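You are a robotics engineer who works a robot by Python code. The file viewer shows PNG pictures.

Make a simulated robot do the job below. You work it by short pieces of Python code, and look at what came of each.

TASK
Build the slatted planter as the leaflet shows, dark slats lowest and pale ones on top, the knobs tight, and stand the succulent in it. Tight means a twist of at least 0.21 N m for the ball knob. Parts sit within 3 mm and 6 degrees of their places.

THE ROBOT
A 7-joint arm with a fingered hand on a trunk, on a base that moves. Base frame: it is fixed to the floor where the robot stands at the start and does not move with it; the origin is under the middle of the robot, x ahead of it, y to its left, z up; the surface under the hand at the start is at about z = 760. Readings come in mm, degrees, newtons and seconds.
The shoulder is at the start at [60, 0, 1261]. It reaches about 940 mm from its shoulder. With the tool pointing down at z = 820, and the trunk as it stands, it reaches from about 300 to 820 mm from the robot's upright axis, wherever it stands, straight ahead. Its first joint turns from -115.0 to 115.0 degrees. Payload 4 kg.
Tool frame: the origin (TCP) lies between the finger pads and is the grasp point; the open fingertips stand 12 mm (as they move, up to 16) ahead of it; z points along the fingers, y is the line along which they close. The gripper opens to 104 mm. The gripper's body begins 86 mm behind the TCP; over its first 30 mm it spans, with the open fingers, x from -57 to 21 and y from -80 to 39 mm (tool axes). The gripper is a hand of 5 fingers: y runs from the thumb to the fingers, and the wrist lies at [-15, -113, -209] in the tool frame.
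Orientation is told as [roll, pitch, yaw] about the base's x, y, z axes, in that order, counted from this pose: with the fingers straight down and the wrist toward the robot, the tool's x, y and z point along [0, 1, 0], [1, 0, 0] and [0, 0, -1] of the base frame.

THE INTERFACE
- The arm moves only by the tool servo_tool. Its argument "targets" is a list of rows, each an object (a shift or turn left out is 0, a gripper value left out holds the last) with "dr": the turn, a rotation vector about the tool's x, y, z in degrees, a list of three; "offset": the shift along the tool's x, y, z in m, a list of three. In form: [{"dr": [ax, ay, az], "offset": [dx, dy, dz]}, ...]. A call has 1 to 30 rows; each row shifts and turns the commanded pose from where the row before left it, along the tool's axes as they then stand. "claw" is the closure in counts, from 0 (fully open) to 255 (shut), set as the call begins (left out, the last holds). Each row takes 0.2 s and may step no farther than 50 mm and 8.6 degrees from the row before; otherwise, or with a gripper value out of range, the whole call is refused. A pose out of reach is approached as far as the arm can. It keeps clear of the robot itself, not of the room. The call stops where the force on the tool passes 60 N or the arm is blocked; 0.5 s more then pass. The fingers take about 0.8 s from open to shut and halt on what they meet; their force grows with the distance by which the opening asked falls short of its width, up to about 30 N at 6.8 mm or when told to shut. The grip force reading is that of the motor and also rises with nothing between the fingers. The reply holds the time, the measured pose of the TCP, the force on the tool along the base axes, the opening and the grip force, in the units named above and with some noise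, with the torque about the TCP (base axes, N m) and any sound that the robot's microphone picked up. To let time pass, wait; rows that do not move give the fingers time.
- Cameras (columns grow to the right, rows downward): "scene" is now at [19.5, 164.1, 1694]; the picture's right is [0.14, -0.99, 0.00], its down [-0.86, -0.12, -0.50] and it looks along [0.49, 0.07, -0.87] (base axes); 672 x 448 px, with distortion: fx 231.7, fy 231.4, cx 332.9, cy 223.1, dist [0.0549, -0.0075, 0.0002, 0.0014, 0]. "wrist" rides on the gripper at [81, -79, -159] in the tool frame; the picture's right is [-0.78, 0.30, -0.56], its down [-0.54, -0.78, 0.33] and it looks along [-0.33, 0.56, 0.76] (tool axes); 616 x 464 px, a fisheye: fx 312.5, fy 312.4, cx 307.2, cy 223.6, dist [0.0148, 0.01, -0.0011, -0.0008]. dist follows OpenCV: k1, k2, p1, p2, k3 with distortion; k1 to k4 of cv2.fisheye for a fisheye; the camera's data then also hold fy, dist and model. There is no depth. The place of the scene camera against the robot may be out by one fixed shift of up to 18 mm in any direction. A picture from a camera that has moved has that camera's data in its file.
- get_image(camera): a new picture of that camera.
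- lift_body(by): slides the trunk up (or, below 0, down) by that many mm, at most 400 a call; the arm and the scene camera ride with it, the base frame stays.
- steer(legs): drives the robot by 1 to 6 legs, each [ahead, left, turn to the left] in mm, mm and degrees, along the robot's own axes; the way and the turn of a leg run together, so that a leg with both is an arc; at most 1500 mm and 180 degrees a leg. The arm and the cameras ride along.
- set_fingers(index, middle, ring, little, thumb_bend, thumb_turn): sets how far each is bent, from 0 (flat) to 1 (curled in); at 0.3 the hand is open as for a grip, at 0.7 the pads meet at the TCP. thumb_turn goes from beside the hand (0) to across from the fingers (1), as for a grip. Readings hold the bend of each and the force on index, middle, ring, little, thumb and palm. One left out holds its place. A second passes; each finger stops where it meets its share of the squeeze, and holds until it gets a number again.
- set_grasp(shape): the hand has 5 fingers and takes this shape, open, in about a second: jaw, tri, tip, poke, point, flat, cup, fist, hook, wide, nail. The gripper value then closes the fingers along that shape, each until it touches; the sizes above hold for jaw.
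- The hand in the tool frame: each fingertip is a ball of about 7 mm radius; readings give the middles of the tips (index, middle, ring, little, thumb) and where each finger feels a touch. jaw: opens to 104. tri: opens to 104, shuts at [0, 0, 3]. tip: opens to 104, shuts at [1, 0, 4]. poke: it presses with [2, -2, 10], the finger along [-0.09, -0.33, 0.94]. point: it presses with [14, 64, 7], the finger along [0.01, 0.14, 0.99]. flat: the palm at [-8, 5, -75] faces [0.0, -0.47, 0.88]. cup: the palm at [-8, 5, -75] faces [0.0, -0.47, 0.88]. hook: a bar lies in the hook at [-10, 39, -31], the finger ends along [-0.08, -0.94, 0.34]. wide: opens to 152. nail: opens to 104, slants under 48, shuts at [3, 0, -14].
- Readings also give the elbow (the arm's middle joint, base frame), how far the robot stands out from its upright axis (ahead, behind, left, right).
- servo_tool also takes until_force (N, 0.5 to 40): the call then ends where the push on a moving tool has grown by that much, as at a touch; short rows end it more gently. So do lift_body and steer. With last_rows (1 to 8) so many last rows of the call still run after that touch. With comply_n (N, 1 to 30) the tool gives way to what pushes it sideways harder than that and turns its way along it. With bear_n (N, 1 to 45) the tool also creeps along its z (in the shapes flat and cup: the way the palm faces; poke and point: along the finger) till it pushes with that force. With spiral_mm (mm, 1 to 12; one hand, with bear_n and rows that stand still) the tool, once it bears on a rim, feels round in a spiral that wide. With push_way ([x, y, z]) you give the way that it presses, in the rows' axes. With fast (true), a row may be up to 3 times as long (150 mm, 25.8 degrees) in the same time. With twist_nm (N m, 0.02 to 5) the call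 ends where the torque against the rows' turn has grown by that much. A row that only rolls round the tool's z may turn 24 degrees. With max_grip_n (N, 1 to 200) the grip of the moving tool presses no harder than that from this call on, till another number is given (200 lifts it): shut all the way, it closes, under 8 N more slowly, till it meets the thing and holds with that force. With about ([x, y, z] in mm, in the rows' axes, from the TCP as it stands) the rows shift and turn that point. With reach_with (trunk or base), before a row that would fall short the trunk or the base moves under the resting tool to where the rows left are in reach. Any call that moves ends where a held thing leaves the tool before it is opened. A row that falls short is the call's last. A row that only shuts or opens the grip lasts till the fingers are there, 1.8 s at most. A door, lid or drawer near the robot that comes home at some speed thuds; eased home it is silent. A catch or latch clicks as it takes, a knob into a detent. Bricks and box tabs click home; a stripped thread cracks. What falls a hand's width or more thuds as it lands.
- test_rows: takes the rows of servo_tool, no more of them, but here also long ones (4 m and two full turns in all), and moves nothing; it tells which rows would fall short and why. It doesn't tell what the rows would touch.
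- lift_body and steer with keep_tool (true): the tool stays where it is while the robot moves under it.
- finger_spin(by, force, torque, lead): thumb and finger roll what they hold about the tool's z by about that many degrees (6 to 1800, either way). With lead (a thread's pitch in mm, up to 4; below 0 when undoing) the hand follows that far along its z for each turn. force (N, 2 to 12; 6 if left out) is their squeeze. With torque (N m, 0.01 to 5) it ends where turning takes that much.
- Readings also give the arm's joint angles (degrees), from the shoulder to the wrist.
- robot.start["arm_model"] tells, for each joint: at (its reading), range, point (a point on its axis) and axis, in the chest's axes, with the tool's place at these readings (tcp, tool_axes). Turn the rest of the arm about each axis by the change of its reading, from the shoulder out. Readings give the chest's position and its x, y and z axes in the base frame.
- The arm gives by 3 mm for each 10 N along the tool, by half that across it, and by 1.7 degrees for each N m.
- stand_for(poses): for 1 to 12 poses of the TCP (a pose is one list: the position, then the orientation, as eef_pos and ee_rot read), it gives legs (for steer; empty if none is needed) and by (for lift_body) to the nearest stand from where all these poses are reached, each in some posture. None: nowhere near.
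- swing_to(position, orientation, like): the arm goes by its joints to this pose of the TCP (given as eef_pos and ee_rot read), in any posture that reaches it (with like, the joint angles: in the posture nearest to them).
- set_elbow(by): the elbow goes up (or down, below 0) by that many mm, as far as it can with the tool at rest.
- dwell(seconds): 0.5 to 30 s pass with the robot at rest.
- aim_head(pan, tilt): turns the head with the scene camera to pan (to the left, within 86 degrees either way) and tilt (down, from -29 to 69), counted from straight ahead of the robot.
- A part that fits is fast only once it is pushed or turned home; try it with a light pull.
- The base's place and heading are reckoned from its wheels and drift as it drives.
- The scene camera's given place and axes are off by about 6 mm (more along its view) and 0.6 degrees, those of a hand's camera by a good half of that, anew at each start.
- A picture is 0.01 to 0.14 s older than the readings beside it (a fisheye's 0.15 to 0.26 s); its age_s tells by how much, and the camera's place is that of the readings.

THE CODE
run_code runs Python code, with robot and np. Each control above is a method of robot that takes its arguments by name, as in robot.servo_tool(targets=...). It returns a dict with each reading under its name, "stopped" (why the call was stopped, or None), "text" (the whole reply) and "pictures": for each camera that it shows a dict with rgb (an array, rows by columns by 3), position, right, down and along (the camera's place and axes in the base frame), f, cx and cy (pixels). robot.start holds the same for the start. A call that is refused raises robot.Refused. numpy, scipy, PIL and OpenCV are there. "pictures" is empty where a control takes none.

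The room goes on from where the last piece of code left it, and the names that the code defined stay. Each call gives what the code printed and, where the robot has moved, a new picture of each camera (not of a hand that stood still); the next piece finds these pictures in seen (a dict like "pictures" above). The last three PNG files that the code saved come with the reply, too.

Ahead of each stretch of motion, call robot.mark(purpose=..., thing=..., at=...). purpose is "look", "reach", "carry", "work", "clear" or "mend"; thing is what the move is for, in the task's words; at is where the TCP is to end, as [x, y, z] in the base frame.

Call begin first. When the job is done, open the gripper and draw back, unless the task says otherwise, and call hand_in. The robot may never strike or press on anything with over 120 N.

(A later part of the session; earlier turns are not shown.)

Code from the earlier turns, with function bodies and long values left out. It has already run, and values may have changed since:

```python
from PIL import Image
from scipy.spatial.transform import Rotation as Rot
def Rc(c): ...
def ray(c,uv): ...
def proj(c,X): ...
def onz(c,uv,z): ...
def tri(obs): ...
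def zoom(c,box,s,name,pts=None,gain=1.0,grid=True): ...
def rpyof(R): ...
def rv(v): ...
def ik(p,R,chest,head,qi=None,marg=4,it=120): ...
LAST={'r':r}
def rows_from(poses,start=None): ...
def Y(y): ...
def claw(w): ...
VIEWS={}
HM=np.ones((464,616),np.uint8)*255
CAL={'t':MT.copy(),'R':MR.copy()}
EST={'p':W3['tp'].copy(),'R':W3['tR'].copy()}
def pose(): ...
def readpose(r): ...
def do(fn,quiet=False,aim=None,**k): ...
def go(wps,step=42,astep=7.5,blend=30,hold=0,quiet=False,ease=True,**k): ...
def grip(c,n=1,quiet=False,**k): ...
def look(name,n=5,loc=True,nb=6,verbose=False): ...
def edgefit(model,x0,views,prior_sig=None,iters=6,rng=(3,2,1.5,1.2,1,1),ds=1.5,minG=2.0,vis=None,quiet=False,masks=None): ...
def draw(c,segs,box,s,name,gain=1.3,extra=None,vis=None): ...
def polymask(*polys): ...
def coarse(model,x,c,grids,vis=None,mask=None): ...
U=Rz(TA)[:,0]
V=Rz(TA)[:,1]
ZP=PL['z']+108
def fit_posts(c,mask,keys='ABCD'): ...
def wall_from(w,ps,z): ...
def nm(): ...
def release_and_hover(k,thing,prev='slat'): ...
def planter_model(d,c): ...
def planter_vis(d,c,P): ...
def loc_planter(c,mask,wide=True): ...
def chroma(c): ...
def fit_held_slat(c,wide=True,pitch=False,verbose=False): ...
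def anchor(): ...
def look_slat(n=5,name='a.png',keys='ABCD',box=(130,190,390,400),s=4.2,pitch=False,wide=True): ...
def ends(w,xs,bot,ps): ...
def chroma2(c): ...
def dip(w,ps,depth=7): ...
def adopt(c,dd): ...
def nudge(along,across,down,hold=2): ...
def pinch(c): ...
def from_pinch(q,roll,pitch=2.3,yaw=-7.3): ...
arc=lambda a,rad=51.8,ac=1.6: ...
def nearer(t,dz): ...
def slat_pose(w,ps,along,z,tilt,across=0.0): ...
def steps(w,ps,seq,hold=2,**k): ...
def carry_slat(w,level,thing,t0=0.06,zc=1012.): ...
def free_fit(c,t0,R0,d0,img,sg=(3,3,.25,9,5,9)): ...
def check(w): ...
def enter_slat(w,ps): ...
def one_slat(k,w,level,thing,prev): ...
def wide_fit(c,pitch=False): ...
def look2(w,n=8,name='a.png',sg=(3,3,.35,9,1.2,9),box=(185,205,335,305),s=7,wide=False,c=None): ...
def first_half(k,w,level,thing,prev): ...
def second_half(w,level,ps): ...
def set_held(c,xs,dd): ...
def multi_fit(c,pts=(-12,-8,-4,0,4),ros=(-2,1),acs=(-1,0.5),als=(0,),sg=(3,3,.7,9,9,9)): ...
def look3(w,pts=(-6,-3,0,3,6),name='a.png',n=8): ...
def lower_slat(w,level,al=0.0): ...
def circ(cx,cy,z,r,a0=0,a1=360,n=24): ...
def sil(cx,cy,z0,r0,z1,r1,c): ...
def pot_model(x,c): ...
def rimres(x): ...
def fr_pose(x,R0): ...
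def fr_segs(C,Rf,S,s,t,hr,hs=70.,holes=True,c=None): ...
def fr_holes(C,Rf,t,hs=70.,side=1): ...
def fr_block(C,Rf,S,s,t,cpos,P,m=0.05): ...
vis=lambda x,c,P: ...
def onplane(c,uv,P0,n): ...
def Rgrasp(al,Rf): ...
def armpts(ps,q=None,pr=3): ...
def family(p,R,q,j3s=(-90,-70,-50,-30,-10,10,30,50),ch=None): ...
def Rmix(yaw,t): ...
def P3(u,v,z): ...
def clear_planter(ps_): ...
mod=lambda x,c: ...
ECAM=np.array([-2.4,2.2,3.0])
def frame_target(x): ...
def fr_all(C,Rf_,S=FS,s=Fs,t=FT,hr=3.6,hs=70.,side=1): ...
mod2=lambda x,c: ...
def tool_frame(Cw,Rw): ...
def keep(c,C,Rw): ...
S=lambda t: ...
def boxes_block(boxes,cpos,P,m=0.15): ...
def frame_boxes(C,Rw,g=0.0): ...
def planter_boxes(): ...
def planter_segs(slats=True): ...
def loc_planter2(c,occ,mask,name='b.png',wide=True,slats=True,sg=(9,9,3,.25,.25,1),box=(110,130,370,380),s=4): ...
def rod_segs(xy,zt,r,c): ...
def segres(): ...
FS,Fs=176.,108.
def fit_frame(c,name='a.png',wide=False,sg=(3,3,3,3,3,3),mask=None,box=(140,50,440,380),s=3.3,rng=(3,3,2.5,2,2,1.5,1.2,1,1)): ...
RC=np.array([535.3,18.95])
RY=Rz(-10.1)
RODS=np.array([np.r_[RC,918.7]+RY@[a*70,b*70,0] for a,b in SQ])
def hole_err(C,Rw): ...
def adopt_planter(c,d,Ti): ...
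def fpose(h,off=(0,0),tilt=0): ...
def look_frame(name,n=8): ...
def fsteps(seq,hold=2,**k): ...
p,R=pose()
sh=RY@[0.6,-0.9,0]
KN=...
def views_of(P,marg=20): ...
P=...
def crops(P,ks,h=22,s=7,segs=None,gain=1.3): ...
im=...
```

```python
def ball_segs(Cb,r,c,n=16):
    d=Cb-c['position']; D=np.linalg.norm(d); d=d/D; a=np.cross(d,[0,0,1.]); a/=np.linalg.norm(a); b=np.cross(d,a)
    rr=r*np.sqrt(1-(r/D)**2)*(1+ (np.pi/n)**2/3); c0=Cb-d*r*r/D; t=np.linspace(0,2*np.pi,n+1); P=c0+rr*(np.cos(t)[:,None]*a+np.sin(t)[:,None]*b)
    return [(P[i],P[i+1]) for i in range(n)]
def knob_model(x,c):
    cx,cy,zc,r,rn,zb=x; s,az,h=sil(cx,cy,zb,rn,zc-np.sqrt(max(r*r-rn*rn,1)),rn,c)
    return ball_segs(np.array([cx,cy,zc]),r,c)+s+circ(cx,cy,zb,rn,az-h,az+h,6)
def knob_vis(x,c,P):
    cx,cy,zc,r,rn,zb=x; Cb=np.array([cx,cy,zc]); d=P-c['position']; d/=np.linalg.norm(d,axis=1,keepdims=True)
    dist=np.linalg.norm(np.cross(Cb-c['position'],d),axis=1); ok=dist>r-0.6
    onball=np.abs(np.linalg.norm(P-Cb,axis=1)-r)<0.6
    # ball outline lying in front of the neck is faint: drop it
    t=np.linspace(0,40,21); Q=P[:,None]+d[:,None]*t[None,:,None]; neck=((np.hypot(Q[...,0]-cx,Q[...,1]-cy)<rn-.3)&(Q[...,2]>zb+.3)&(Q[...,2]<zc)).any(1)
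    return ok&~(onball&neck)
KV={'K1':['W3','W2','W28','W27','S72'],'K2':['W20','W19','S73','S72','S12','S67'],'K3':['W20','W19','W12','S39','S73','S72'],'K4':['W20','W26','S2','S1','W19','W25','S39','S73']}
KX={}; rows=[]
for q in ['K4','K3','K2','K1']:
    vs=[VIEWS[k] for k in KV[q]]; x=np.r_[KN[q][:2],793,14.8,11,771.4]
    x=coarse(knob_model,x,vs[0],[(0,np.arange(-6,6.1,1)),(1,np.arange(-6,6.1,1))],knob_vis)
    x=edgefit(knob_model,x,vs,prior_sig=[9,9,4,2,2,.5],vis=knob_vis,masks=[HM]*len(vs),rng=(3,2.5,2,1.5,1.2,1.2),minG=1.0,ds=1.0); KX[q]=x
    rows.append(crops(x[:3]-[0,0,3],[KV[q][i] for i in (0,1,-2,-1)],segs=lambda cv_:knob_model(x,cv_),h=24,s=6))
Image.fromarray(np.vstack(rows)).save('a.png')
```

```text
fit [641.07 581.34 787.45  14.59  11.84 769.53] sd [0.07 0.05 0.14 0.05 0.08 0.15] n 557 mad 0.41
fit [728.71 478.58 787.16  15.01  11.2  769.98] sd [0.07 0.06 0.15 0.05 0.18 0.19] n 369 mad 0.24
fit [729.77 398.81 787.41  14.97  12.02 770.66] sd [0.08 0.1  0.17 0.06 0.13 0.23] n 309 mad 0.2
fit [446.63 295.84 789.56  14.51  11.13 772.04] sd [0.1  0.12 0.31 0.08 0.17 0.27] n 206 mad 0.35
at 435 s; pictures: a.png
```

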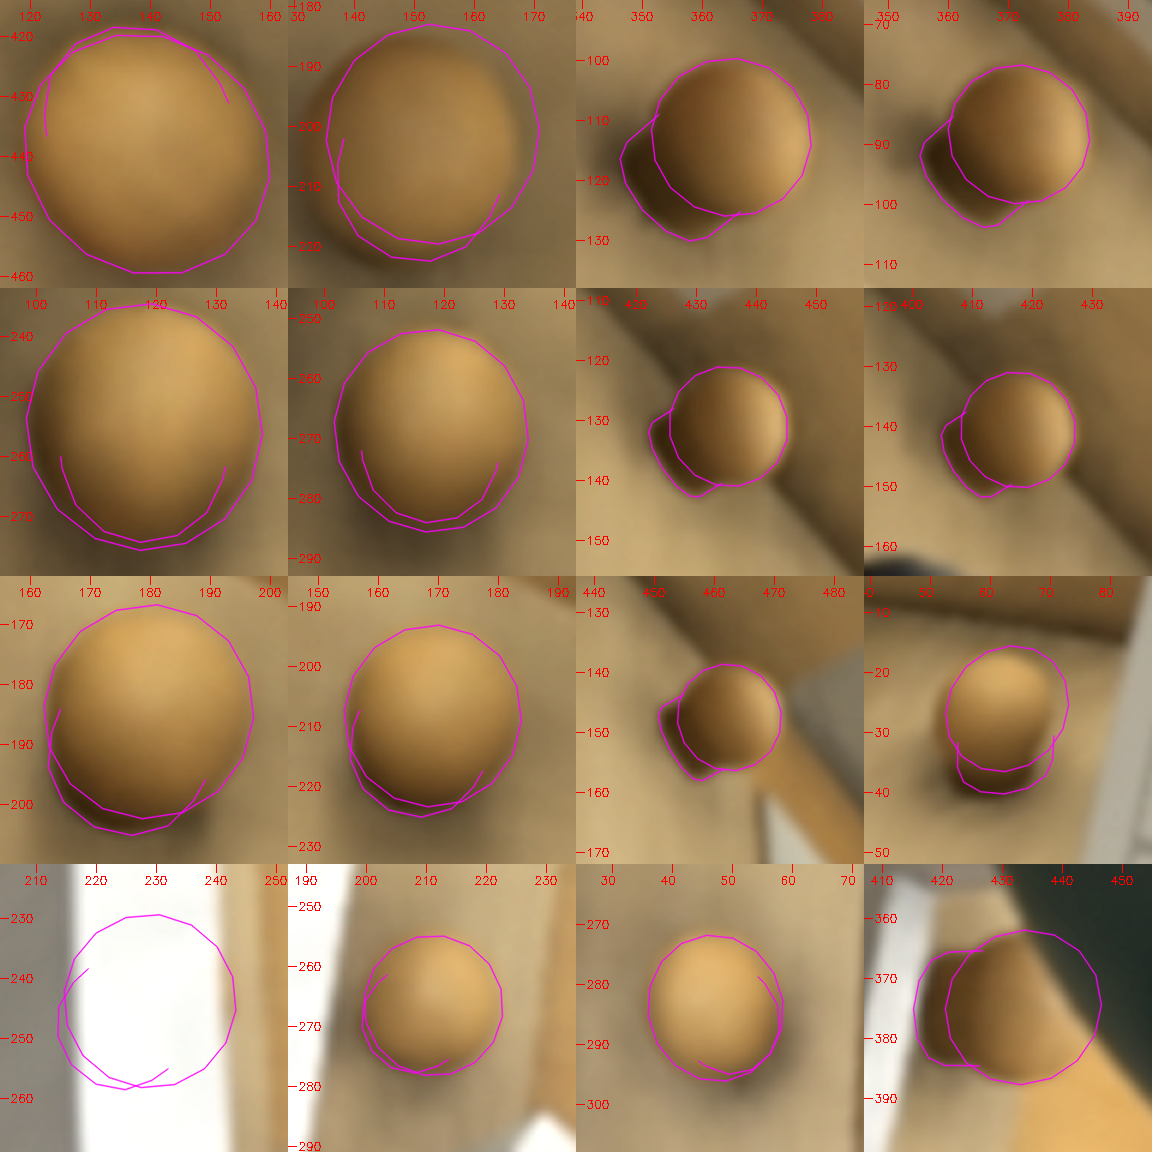

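```python
for k in ['W19','W20','W25','W26','S2','S39']: print(k,VIEWS[k]['tp'].round(0),rpyof(VIEWS[k]['tR']).round(0),VIEWS[k]['r']['joint angles'],VIEWS[k]['r']['chest position'])
zoom(VIEWS['W19'],(0,0,616,464),2,'a.png',gain=1.4)
zoom(VIEWS['S23'],(380,60,600,260),5,'b.png',gain=1.4)
zoom(VIEWS['W2'],(180,0,400,220),5,'c.png',gain=1.4)
```

```text
W19 [624. 437. 922.] [ -0.  -0. -82.] [-18.9, 91.1, -37.9, 25.3, 4.5, 81.1, 112.9] [-45.3, 194.1, 1263.2]
W20 [623. 436. 866.] [  0.   0. -82.] [-15.3, 99.9, -37.4, 13.8, 4.6, 83.1, 116.2] [-45.3, 194.1, 1263.2]
W25 [658. 474. 925.] [ 0. -0. 23.] [6.8, 72.4, 15.0, 62.2, -40.6, 11.2, 26.4] [-45.8, 193.9, 1264.9]
W26 [661. 470. 867.] [-0. -0. 23.] [4.8, 80.0, 11.7, 56.7, -40.1, 8.4, 27.5] [-45.8, 194.0, 1264.9]
S2 [496. 540. 800.] [-0.  0. 19.] [-32.3, 81.3, -21.4, 79.6, -3.4, -11.9, 38.8] [-46.3, 194.4, 1265.1]
S39 [434. 523. 801.] [ 0.  0. 19.] [-48.0, 83.6, -34.2, 92.5, -16.0, -21.5, 68.1] [-48.5, 193.8, 1261.8]
at 435 s; pictures: a.png, b.png, c.png
```

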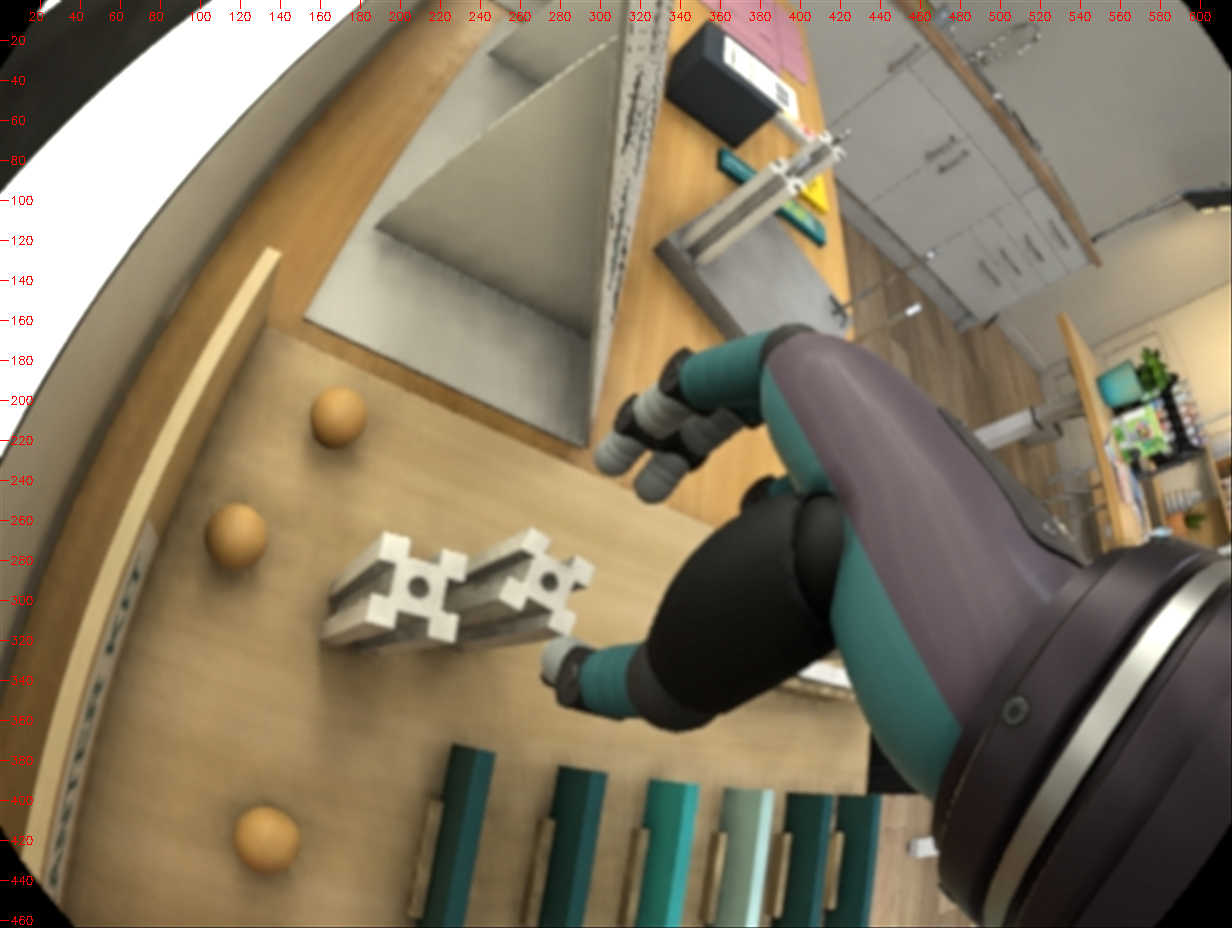

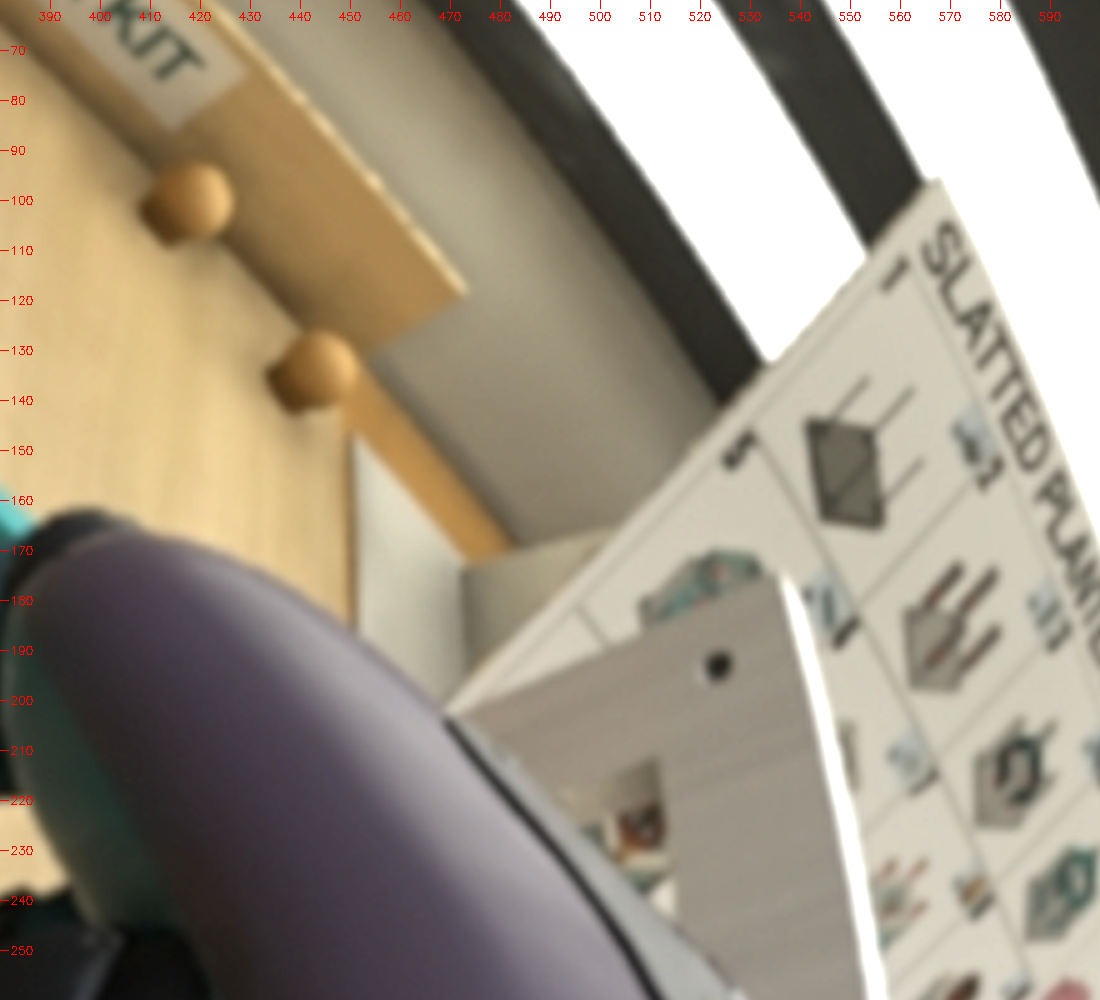

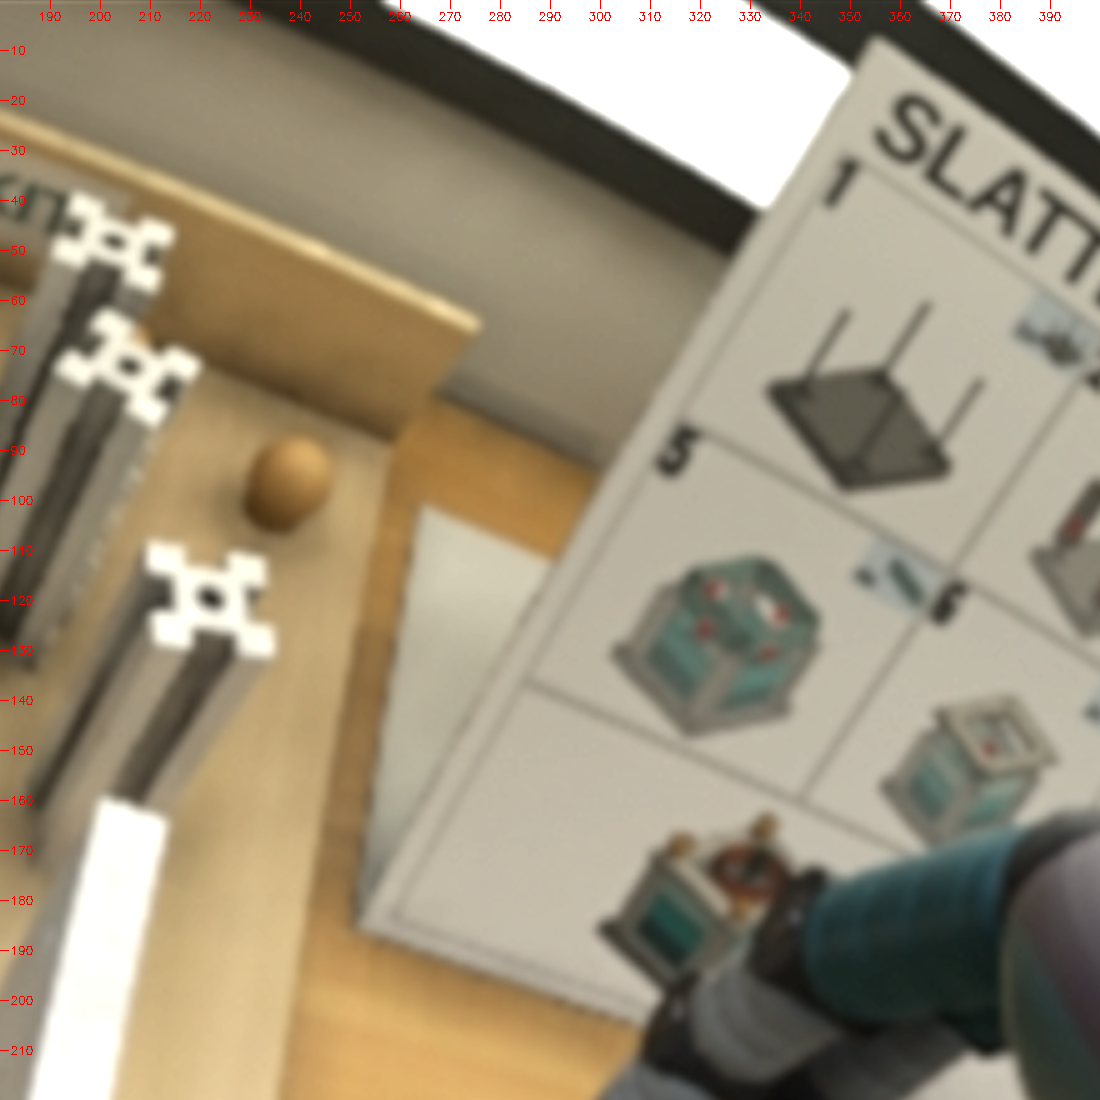

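```python
def uvz(P): P=np.array(P); return np.array([P@U,P@V,P[2]]).round(1)
for nme,ob in {'wall top right':[('W2',(275.5,66)),('S23',(473,119)),('W19',(140,127))],'wall foot':[('W2',(258.5,89)),('W19',(133,164))],'leaflet top':[('W2',(355,7)),('S23',(567,95.5))],'leaflet foot':[('W2',(251.5,186)),('W19',(295,222))],'stand corner':[('W2',(264.5,101)),('S23',(451,147)),('W19',(152,159))]}.items():
    X_,e_=tri([(VIEWS[k],u) for k,u in ob]); print(nme,uvz(X_),e_)
print('table back edge',uvz(onz(VIEWS['W2'],(280,85),763)[0]),uvz(onz(VIEWS['W19'],(100,115),763)[0]))
# window frame's lower edge: a line along V; intersect the planes from two views
def line_uz(obs):
    A=[];b=[]
    for k,u in obs:
        cv_=VIEWS[k]; d=ray(cv_,u)[0]; n=np.cross(d,V); n/=np.linalg.norm(n); A.append([n@U,n[2]]); b.append(n@cv_['position'])
    return np.linalg.lstsq(np.array(A),np.array(b),rcond=None)[0].round(0)
print('window dark lower edge',line_uz([('W2',(300,38)),('S23',(500,105)),('W19',(40,122))]),' white lower edge',line_uz([('W2',(300,23)),('S23',(510,97)),('W19',(40,117))]))
for q in KX: print(q,uvz(KX[q][:3]))
for q in ['K2','K3','K4']:
  for yw in (19,45,-10,-40,-71):
    out=[]
    for dz in (0,-60,-120):
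        qq,e1,e2=ik(np.r_[KX[q][:2],789],Y(yw),np.array([-46,194,1262.+dz]),19,np.array([0,80,-10,50,-20,20,60.]),it=80); out.append((round(e1,1),int(qq[3])))
    print(q,yw,out)
```

```text
wall top right [876.9 104.1 836.6] [[0.7, -0.2], [-0.2, -0.0], [-0.1, 1.0]]
wall foot [875.9 104.9 770.4] [[0.3, -0.0], [-0.1, 0.6]]
leaflet top [ 818.    85.7 1026.2] [[0.3, 1.2], [0.1, -1.0]]
leaflet foot [666.1  83.6 765.3] [[1.7, -0.2], [-0.5, 2.0]]
stand corner [859.5  84.7 763.6] [[1.0, -0.1], [-0.5, -0.4], [0.4, 0.7]]
table back edge [924.9  58.9 763. ] [944.2  59.6 763. ]
window dark lower edge [932. 887.]  white lower edge [917. 919.]
K4 [794.2 343.7 787.4]
K3 [844.1 218.2 787.2]
K2 [819.4 142.4 787.4]
K1 [518.1 136.1 789.6]
K2 19 [(np.float64(0.0), 23), (np.float64(0.0), 36), (np.float64(0.0), 44)]
K2 45 [(np.float64(43.5), 6), (np.float64(0.0), 20), (np.float64(0.0), 31)]
K2 -10 [(np.float64(0.0), 21), (np.float64(0.0), 35), (np.float64(0.0), 42)]
K2 -40 [(np.float64(180.9), 6), (np.float64(34.3), 6), (np.float64(0.0), 22)]
K2 -71 [(np.float64(399.4), 6), (np.float64(345.0), 6), (np.float64(280.1), 6)]
K3 19 [(np.float64(104.7), 6), (np.float64(0.0), 24), (np.float64(0.0), 34)]
K3 45 [(np.float64(145.0), 6), (np.float64(53.5), 6), (np.float64(0.0), 21)]
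K3 -10 [(np.float64(142.2), 6), (np.float64(0.0), 15), (np.float64(0.0), 28)]
K3 -40 [(np.float64(285.0), 6), (np.float64(210.7), 6), (np.float64(163.4), 6)]
K3 -71 [(np.float64(461.3), 6), (np.float64(414.0), 6), (np.float64(373.4), 6)]
K4 19 [(np.float64(0.0), 32), (np.float64(0.0), 43), (np.float64(0.0), 50)]
K4 45 [(np.float64(0.0), 27), (np.float64(0.0), 39), (np.float64(0.0), 46)]
K4 -10 [(np.float64(0.0), 18), (np.float64(0.0), 33), (np.float64(0.0), 41)]
K4 -40 [(np.float64(229.0), 6), (np.float64(113.0), 6), (np.float64(33.6), 6)]
K4 -71 [(np.float64(414.4), 6), (np.float64(363.2), 6), (np.float64(318.6), 6)]
at 435 s; pictures: none, as the robot has not moved
```

```python
p,R=readpose(LAST['r']); EST['p'],EST['R']=p,R
robot.mark(purpose="clear",thing='top frame',at=[p[0].round(1),p[1].round(1),950])
grip(claw(52),quiet=True)
go([(np.r_[p[:2],952],Y(-95))],quiet=True,step=30)
ZK=788.6
def knob_tcp(K,R,ball=(1,0,4)): return np.array(K,float)-R@(np.array(ball)-ECAM)
K=np.r_[KX['K1'][:2],ZK]; Rk=Y(-45); tg=knob_tcp(K,Rk)
robot.mark(purpose="reach",thing='ball knob',at=tg.round(1).tolist())
do(robot.set_grasp,True,shape='tip')
r=go([([505,185,960],Y(-72)),(tg+[0,0,95],Rk),(tg+[0,0,38],Rk)],blend=50,step=42,claw=claw(46))
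print(r['fingertips'],r['bend'])
c=look('K1a',n=6,loc=False)
zoom(c,(200,140,440,380),4,'a.png',gain=1.3,pts=proj(c,np.r_[[K],c['tp']+(np.array(r['fingertips'])-ECAM)@c['tR'].T]))
```

```text
stopped: None | time_s 443.4 | eef_pos [445.7, 293.0, 826.4] | ee_rot [-0.1, -0.2, -45.5] | wrist_force [0.1, -1.6, -0.6] | ft_torque [0.01, -0.01, 0.0] | width 45.1 | grasp_force 0.0 | finger forces [0.0, 0.1, 0.1, 0.0, 0.1, 0.0] | joint angles [-35.2, 78.3, -34.4, 102.7, -55.0, 4.3, 146.4] | chest position [-47.4, 194.1, 1257.3]
   + ["joints allow a turn about the tool's z of: [150.0, -20.0]"]
[[0.2, 29.7, 3.7], [-9.4, -3.6, -46.9], [-25.1, -6.8, -55.5], [-35.9, -8.5, -62.4], [0.2, -31.0, 3.0]] [0.52, 0.93, 0.95, 0.96, 0.54, 1.0]
at 443 s; pictures: scene, wrist, a.png
```

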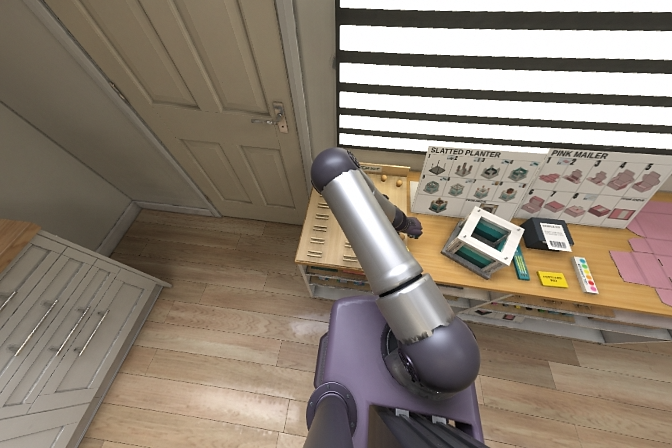

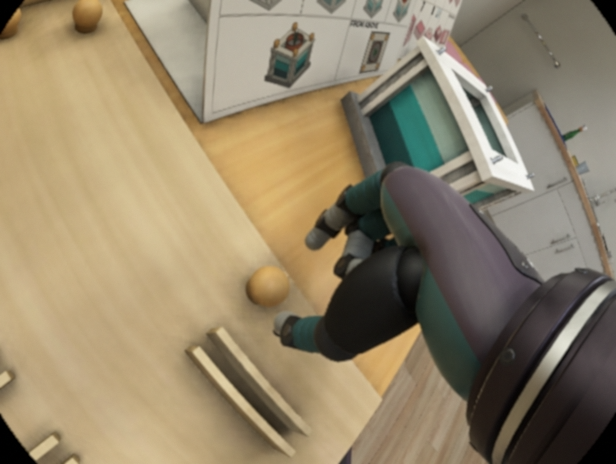

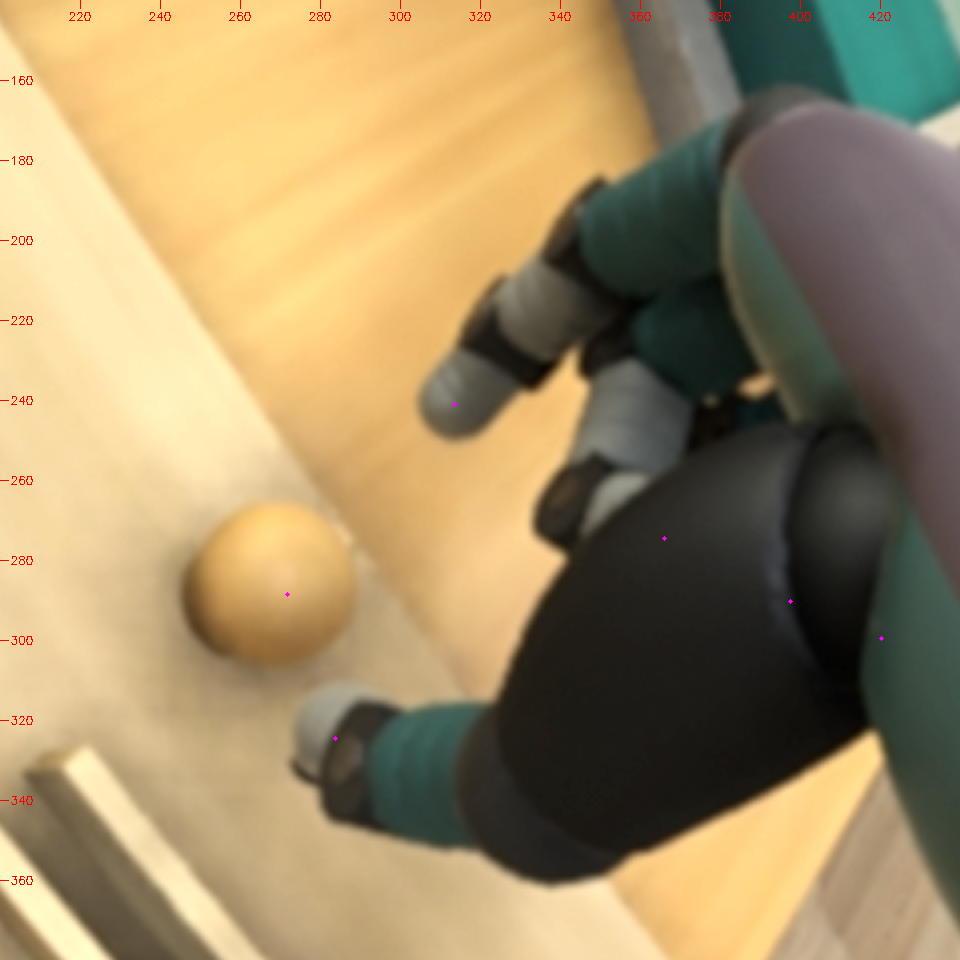

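```python
mtip=polymask([(302,238),(316,218),(348,182),(385,160),(410,158),(470,200),(540,262),(616,262),(616,464),(465,464),(465,400),(438,380),(418,326),(350,363),(320,358),(280,348),(270,334),(272,314),(290,308),(322,312),(338,282),(330,268),(340,245),(316,253)])
def fit_knob(c,K,mask,sz=0.5,wide=5,name='a.png',rs=0.3):
    m=lambda x,c:knob_model(np.r_[x[:4],11.5,x[2]-17.5],c); v=lambda x,c,P:knob_vis(np.r_[x[:4],11.5,x[2]-17.5],c,P)
    x=np.r_[K,15.]
    if wide: x=coarse(m,x,c,[(0,np.arange(-wide,wide+.1,1)),(1,np.arange(-wide,wide+.1,1))],v,mask)
    x=edgefit(m,x,[c],prior_sig=[9,9,sz,rs],vis=v,masks=[mask],rng=(2.5,2,1.5,1.2,1.2,1.2),minG=1.0,ds=1.0)
    u=proj(c,x[:3])[0].round().astype(int)
    if name: draw(c,m(x,c),(u[0]-55,u[1]-50,u[0]+55,u[1]+50),8,name,gain=1.1,vis=lambda P:v(x,c,P))
    print('ball in tool (true)',(c['tR'].T@(x[:3]-c['tp'])+ECAM).round(2))
    return x
x=fit_knob(c,K,mtip,sz=0.01,name=None); x_=fit_knob(c,K,mtip,sz=5,rs=0.01)
PB0=(0.3,0,3.6)
tg=knob_tcp(x[:3],Rk,PB0)
r=go([(tg+[0,0,18],Rk),(tg,Rk)],step=16,blend=8,hold=1,claw=claw(42))
c=look('K1b',n=6,loc=False); x2=fit_knob(c,x[:3],mtip,sz=0.01,wide=3,name='b.png'); print(r['fingertips'])
```

```text
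fit [449.07 297.63 788.6   14.9 ] sd [0.06 0.08 0.01 0.06] n 122 mad 0.15
ball in tool (true) [ 3.38  0.79 41.14]
fit [449.07 297.13 787.61  15.  ] sd [0.07 0.34 0.64 0.01] n 121 mad 0.16
ball in tool (true) [ 3.03  1.14 42.14]
stopped: None | time_s 444.7 | eef_pos [449.2, 293.0, 790.6] | ee_rot [-0.2, 0.3, -44.7] | wrist_force [0.7, 0.2, -0.2] | ft_torque [0.03, 0.0, 0.01] | width 43.2 | grasp_force 0.0 | finger forces [0.0, 0.1, 0.0, 0.0, 0.0, 0.0] | joint angles [-35.7, 84.9, -34.9, 98.3, -52.6, 2.2, 147.3] | chest position [-47.3, 194.2, 1257.3]
   + ["joints allow a turn about the tool's z of: [140.0, -10.0]"]
fit [449.84 298.02 788.6   14.63] sd [0.05 0.07 0.01 0.05] n 145 mad 0.19
ball in tool (true) [ 1.55 -0.23  4.85]
[[-0.2, 27.5, 4.1], [-9.4, -3.6, -46.9], [-25.1, -6.8, -55.5], [-37.0, -7.8, -61.6], [-0.3, -29.5, 3.1]]
at 445 s; pictures: scene, wrist, a.png, b.png
```

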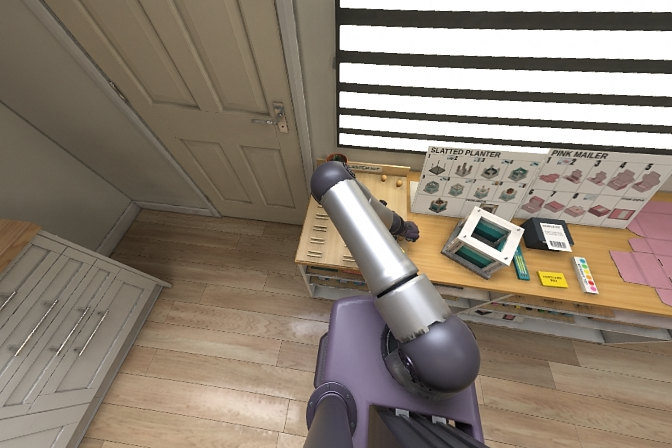

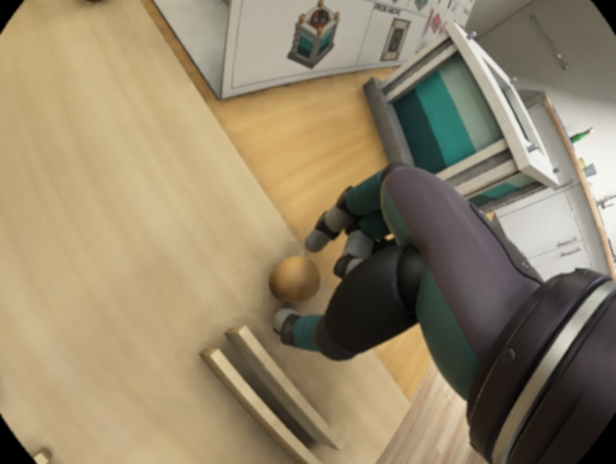

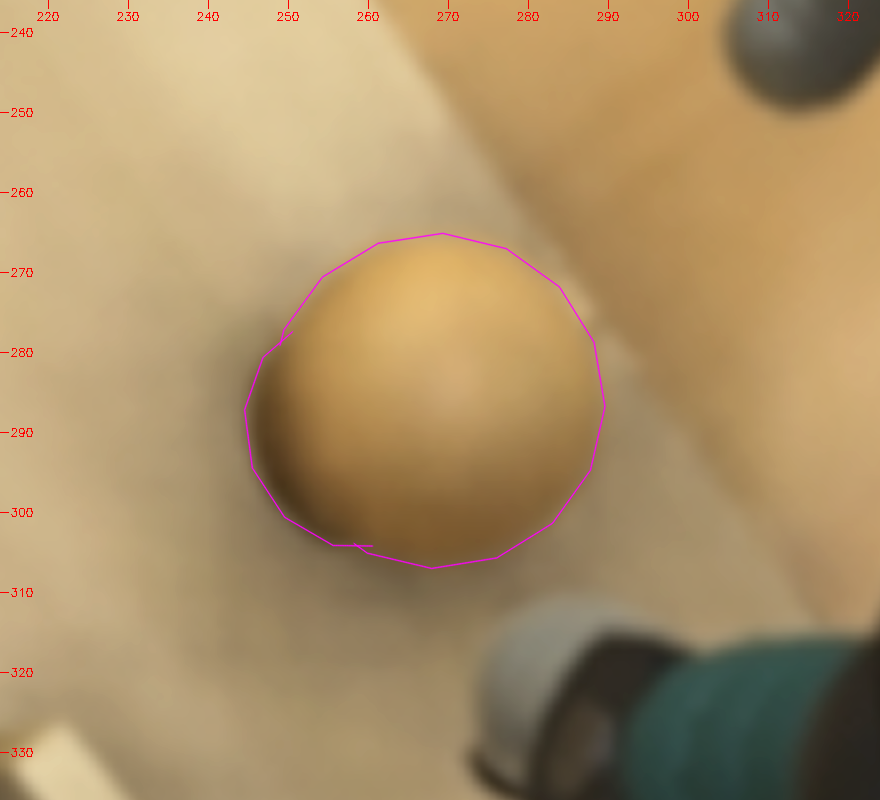

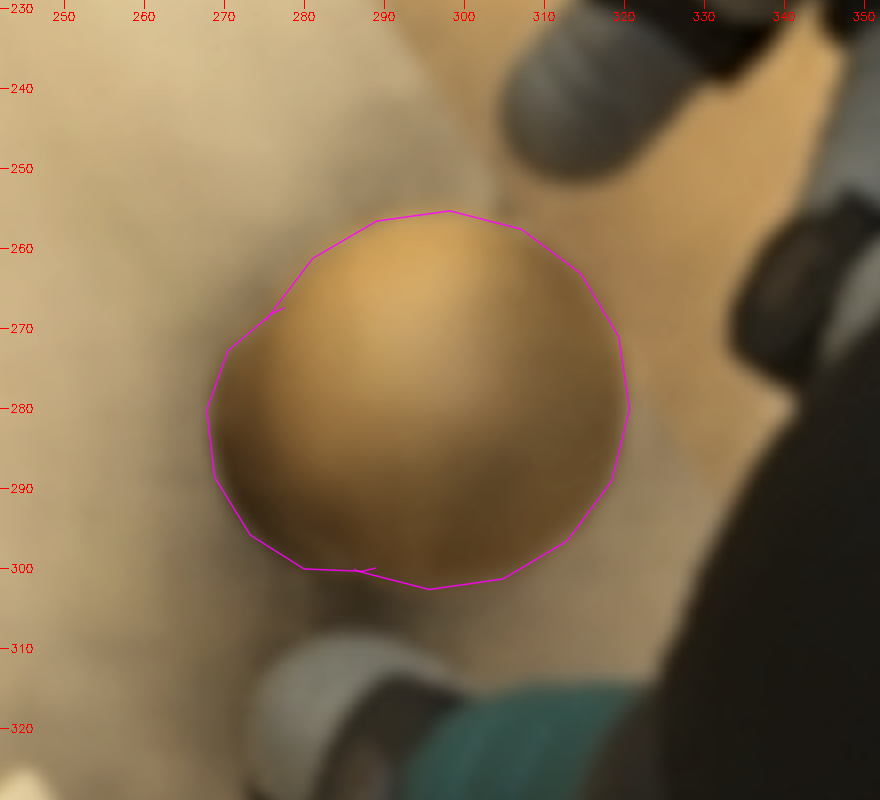

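```python
PB0=(0.0,-0.5,3.4)
p,R=pose(); tg=knob_tcp(x2[:3],R,PB0)
go([(tg,R)],quiet=True,claw=claw(36))
r=grip(255,n=2,max_grip_n=7); print(r['fingertips'])
c=look('K1c',n=6,loc=False)
mtc=polymask([(300,250),(314,226),(345,188),(385,160),(410,158),(470,200),(540,262),(616,262),(616,464),(465,464),(465,400),(438,380),(418,326),(350,363),(320,358),(285,340),(277,322),(280,300),(300,291),(325,303),(338,282),(330,268),(326,262),(316,262)])
x3=fit_knob(c,x2[:3],mtc,sz=0.01,wide=2,name='a.png')
```

```text
stopped: None | time_s 446.8 | eef_pos [450.4, 294.4, 788.5] | ee_rot [-0.1, 0.2, -44.6] | wrist_force [0.9, 0.0, -0.2] | ft_torque [-0.03, 0.0, 0.01] | width 24.7 | grasp_force 7.0 | finger forces [5.7, 0.0, 0.1, 0.0, 5.6, 0.0] | joint angles [-35.3, 85.0, -34.6, 97.7, -52.7, 2.6, 147.1] | chest position [-47.3, 194.1, 1257.3]
   + ['mean force: [-0.04, -0.21, -0.01]', 'touch: [[-0.4, 12.5, 2.6], -, -, -, [0.3, -15.1, 1.8]]', "joints allow a turn about the tool's z of: [140.0, -10.0]"]
[[0.2, 17.7, 4.2], [-8.6, -4.0, -52.0], [-24.6, -6.6, -60.8], [-36.2, -7.7, -65.4], [0.1, -20.8, 3.3]]
fit [449.92 295.56 788.6   14.8 ] sd [0.06 0.07 0.01 0.05] n 100 mad 0.12
ball in tool (true) [-1.43  0.73  3.5 ]
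at 447 s; pictures: scene, wrist, a.png
```

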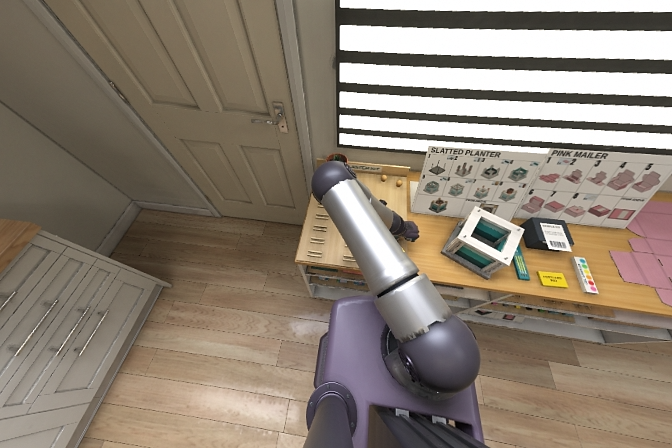

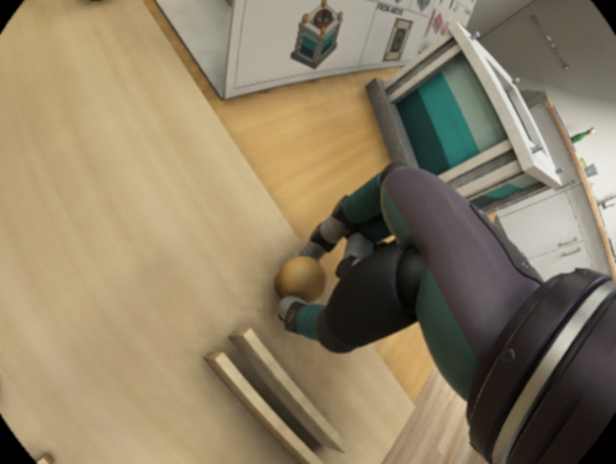

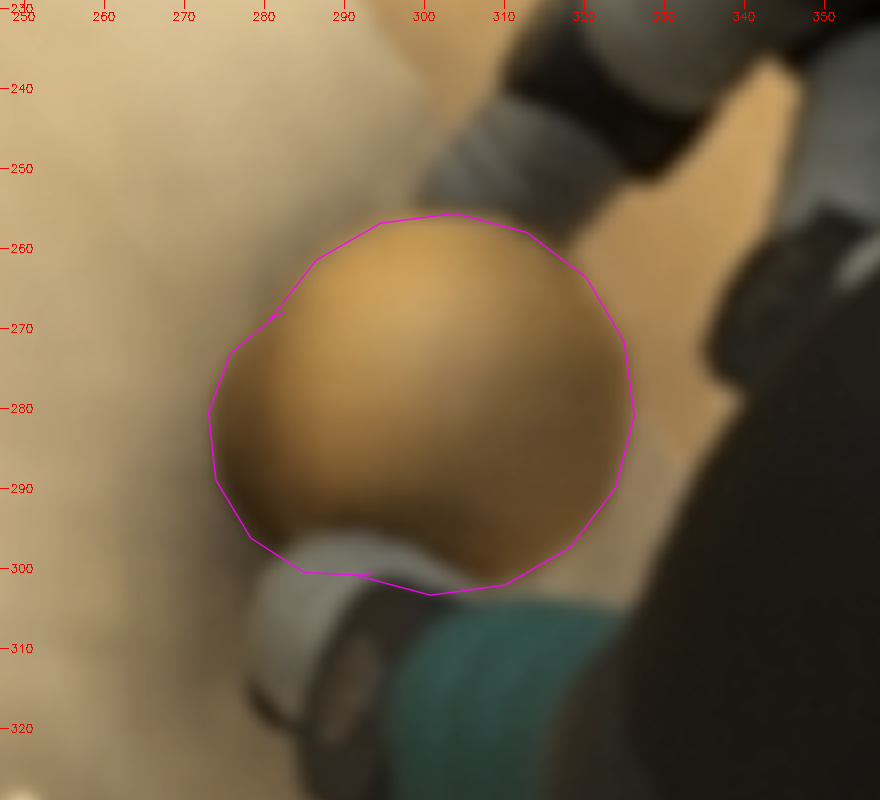

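```python
def ball_from_touch(c,x,rs):
    xy=[]
    for r_ in rs:
        t=r_['touch']; f=r_['fingertips']
        xy.append((np.array(f[0])+f[4])[:2]/2)
        if t[0] is not None and t[4] is not None: xy.append((np.array(t[0])+t[4])[:2]/2)
    xy=np.mean(xy,0)-ECAM[:2]; b=c['tR'].T@(x[:3]-c['tp']); d=b-CAL['t']; d/=np.linalg.norm(d)
    t=(xy-b[:2])@d[:2]/(d[:2]@d[:2]); print('along-ray shift',round(t,1),'ball true',(b+t*d+ECAM).round(2)); return b+t*d
KH={'b':ball_from_touch(c,x3,[r]),'ax':c['tR'].T@[0,0,1.]}
HK=17.5
def rodtip(k): return RODS['ABCD'.index(k)]
def kpose(k,h,yaw,off=(0,0)):
    R=Y(yaw); a=R@KH['ax']; w=np.cross(a,[0,0,1.]); R=Rot.from_rotvec(w).as_matrix()@R
    return (rodtip(k)+[off[0],off[1],h+HK]-R@KH['b'],R)
YK=-60
robot.mark(purpose="carry",thing='ball knob',at=kpose('B',0,YK)[0].round(1).tolist())
p,R=pose(); q,Rq=kpose('B',26,YK); q=q+[2.5,0,0]
r=go([(p+[0,0,70],R),(np.r_[p[:2]+0.2*(q-p)[:2],1000],Y(-48)),(np.r_[p[:2]+0.85*(q-p)[:2],1000],Y(YK)),(q,Rq)],blend=60,step=42,hold=1)
c=look('K1d',n=8,loc=False); print(r['fingertips'])
FC0=np.r_[RC,ZP+6]+RY@[0.3,0.45,0]
draw(c,fr_all(FC0,RY,FS,Fs,12),(0,0,616,464),2,'a.png',gain=1.0,extra=RODS)
```

```text
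along-ray shift -4.5 ball true [ 0.4  -1.07 -0.15]
stopped: None | time_s 451.2 | eef_pos [590.5, -65.2, 958.8] | ee_rot [0.2, 0.0, -60.2] | wrist_force [-1.2, 0.4, -1.0] | ft_torque [0.0, 0.01, -0.02] | width 24.1 | grasp_force 6.6 | finger forces [5.5, 0.0, 0.1, 0.0, 5.6, 0.1] | joint angles [32.7, 61.9, -9.9, 76.1, -48.8, 21.3, 86.7] | chest position [-46.5, 192.9, 1259.5]
   + ['touch: [[-0.7, 13.2, 3.6], -, -, -, [1.6, -15.0, 1.9]]', "joints allow a turn about the tool's z of: [80.0, -130.0]"]
[[0.2, 17.7, 4.2], [-9.3, -3.6, -57.8], [-23.9, -5.1, -65.4], [-37.5, -6.7, -70.2], [0.7, -20.2, 3.5]]
at 451 s; pictures: scene, wrist, a.png
```

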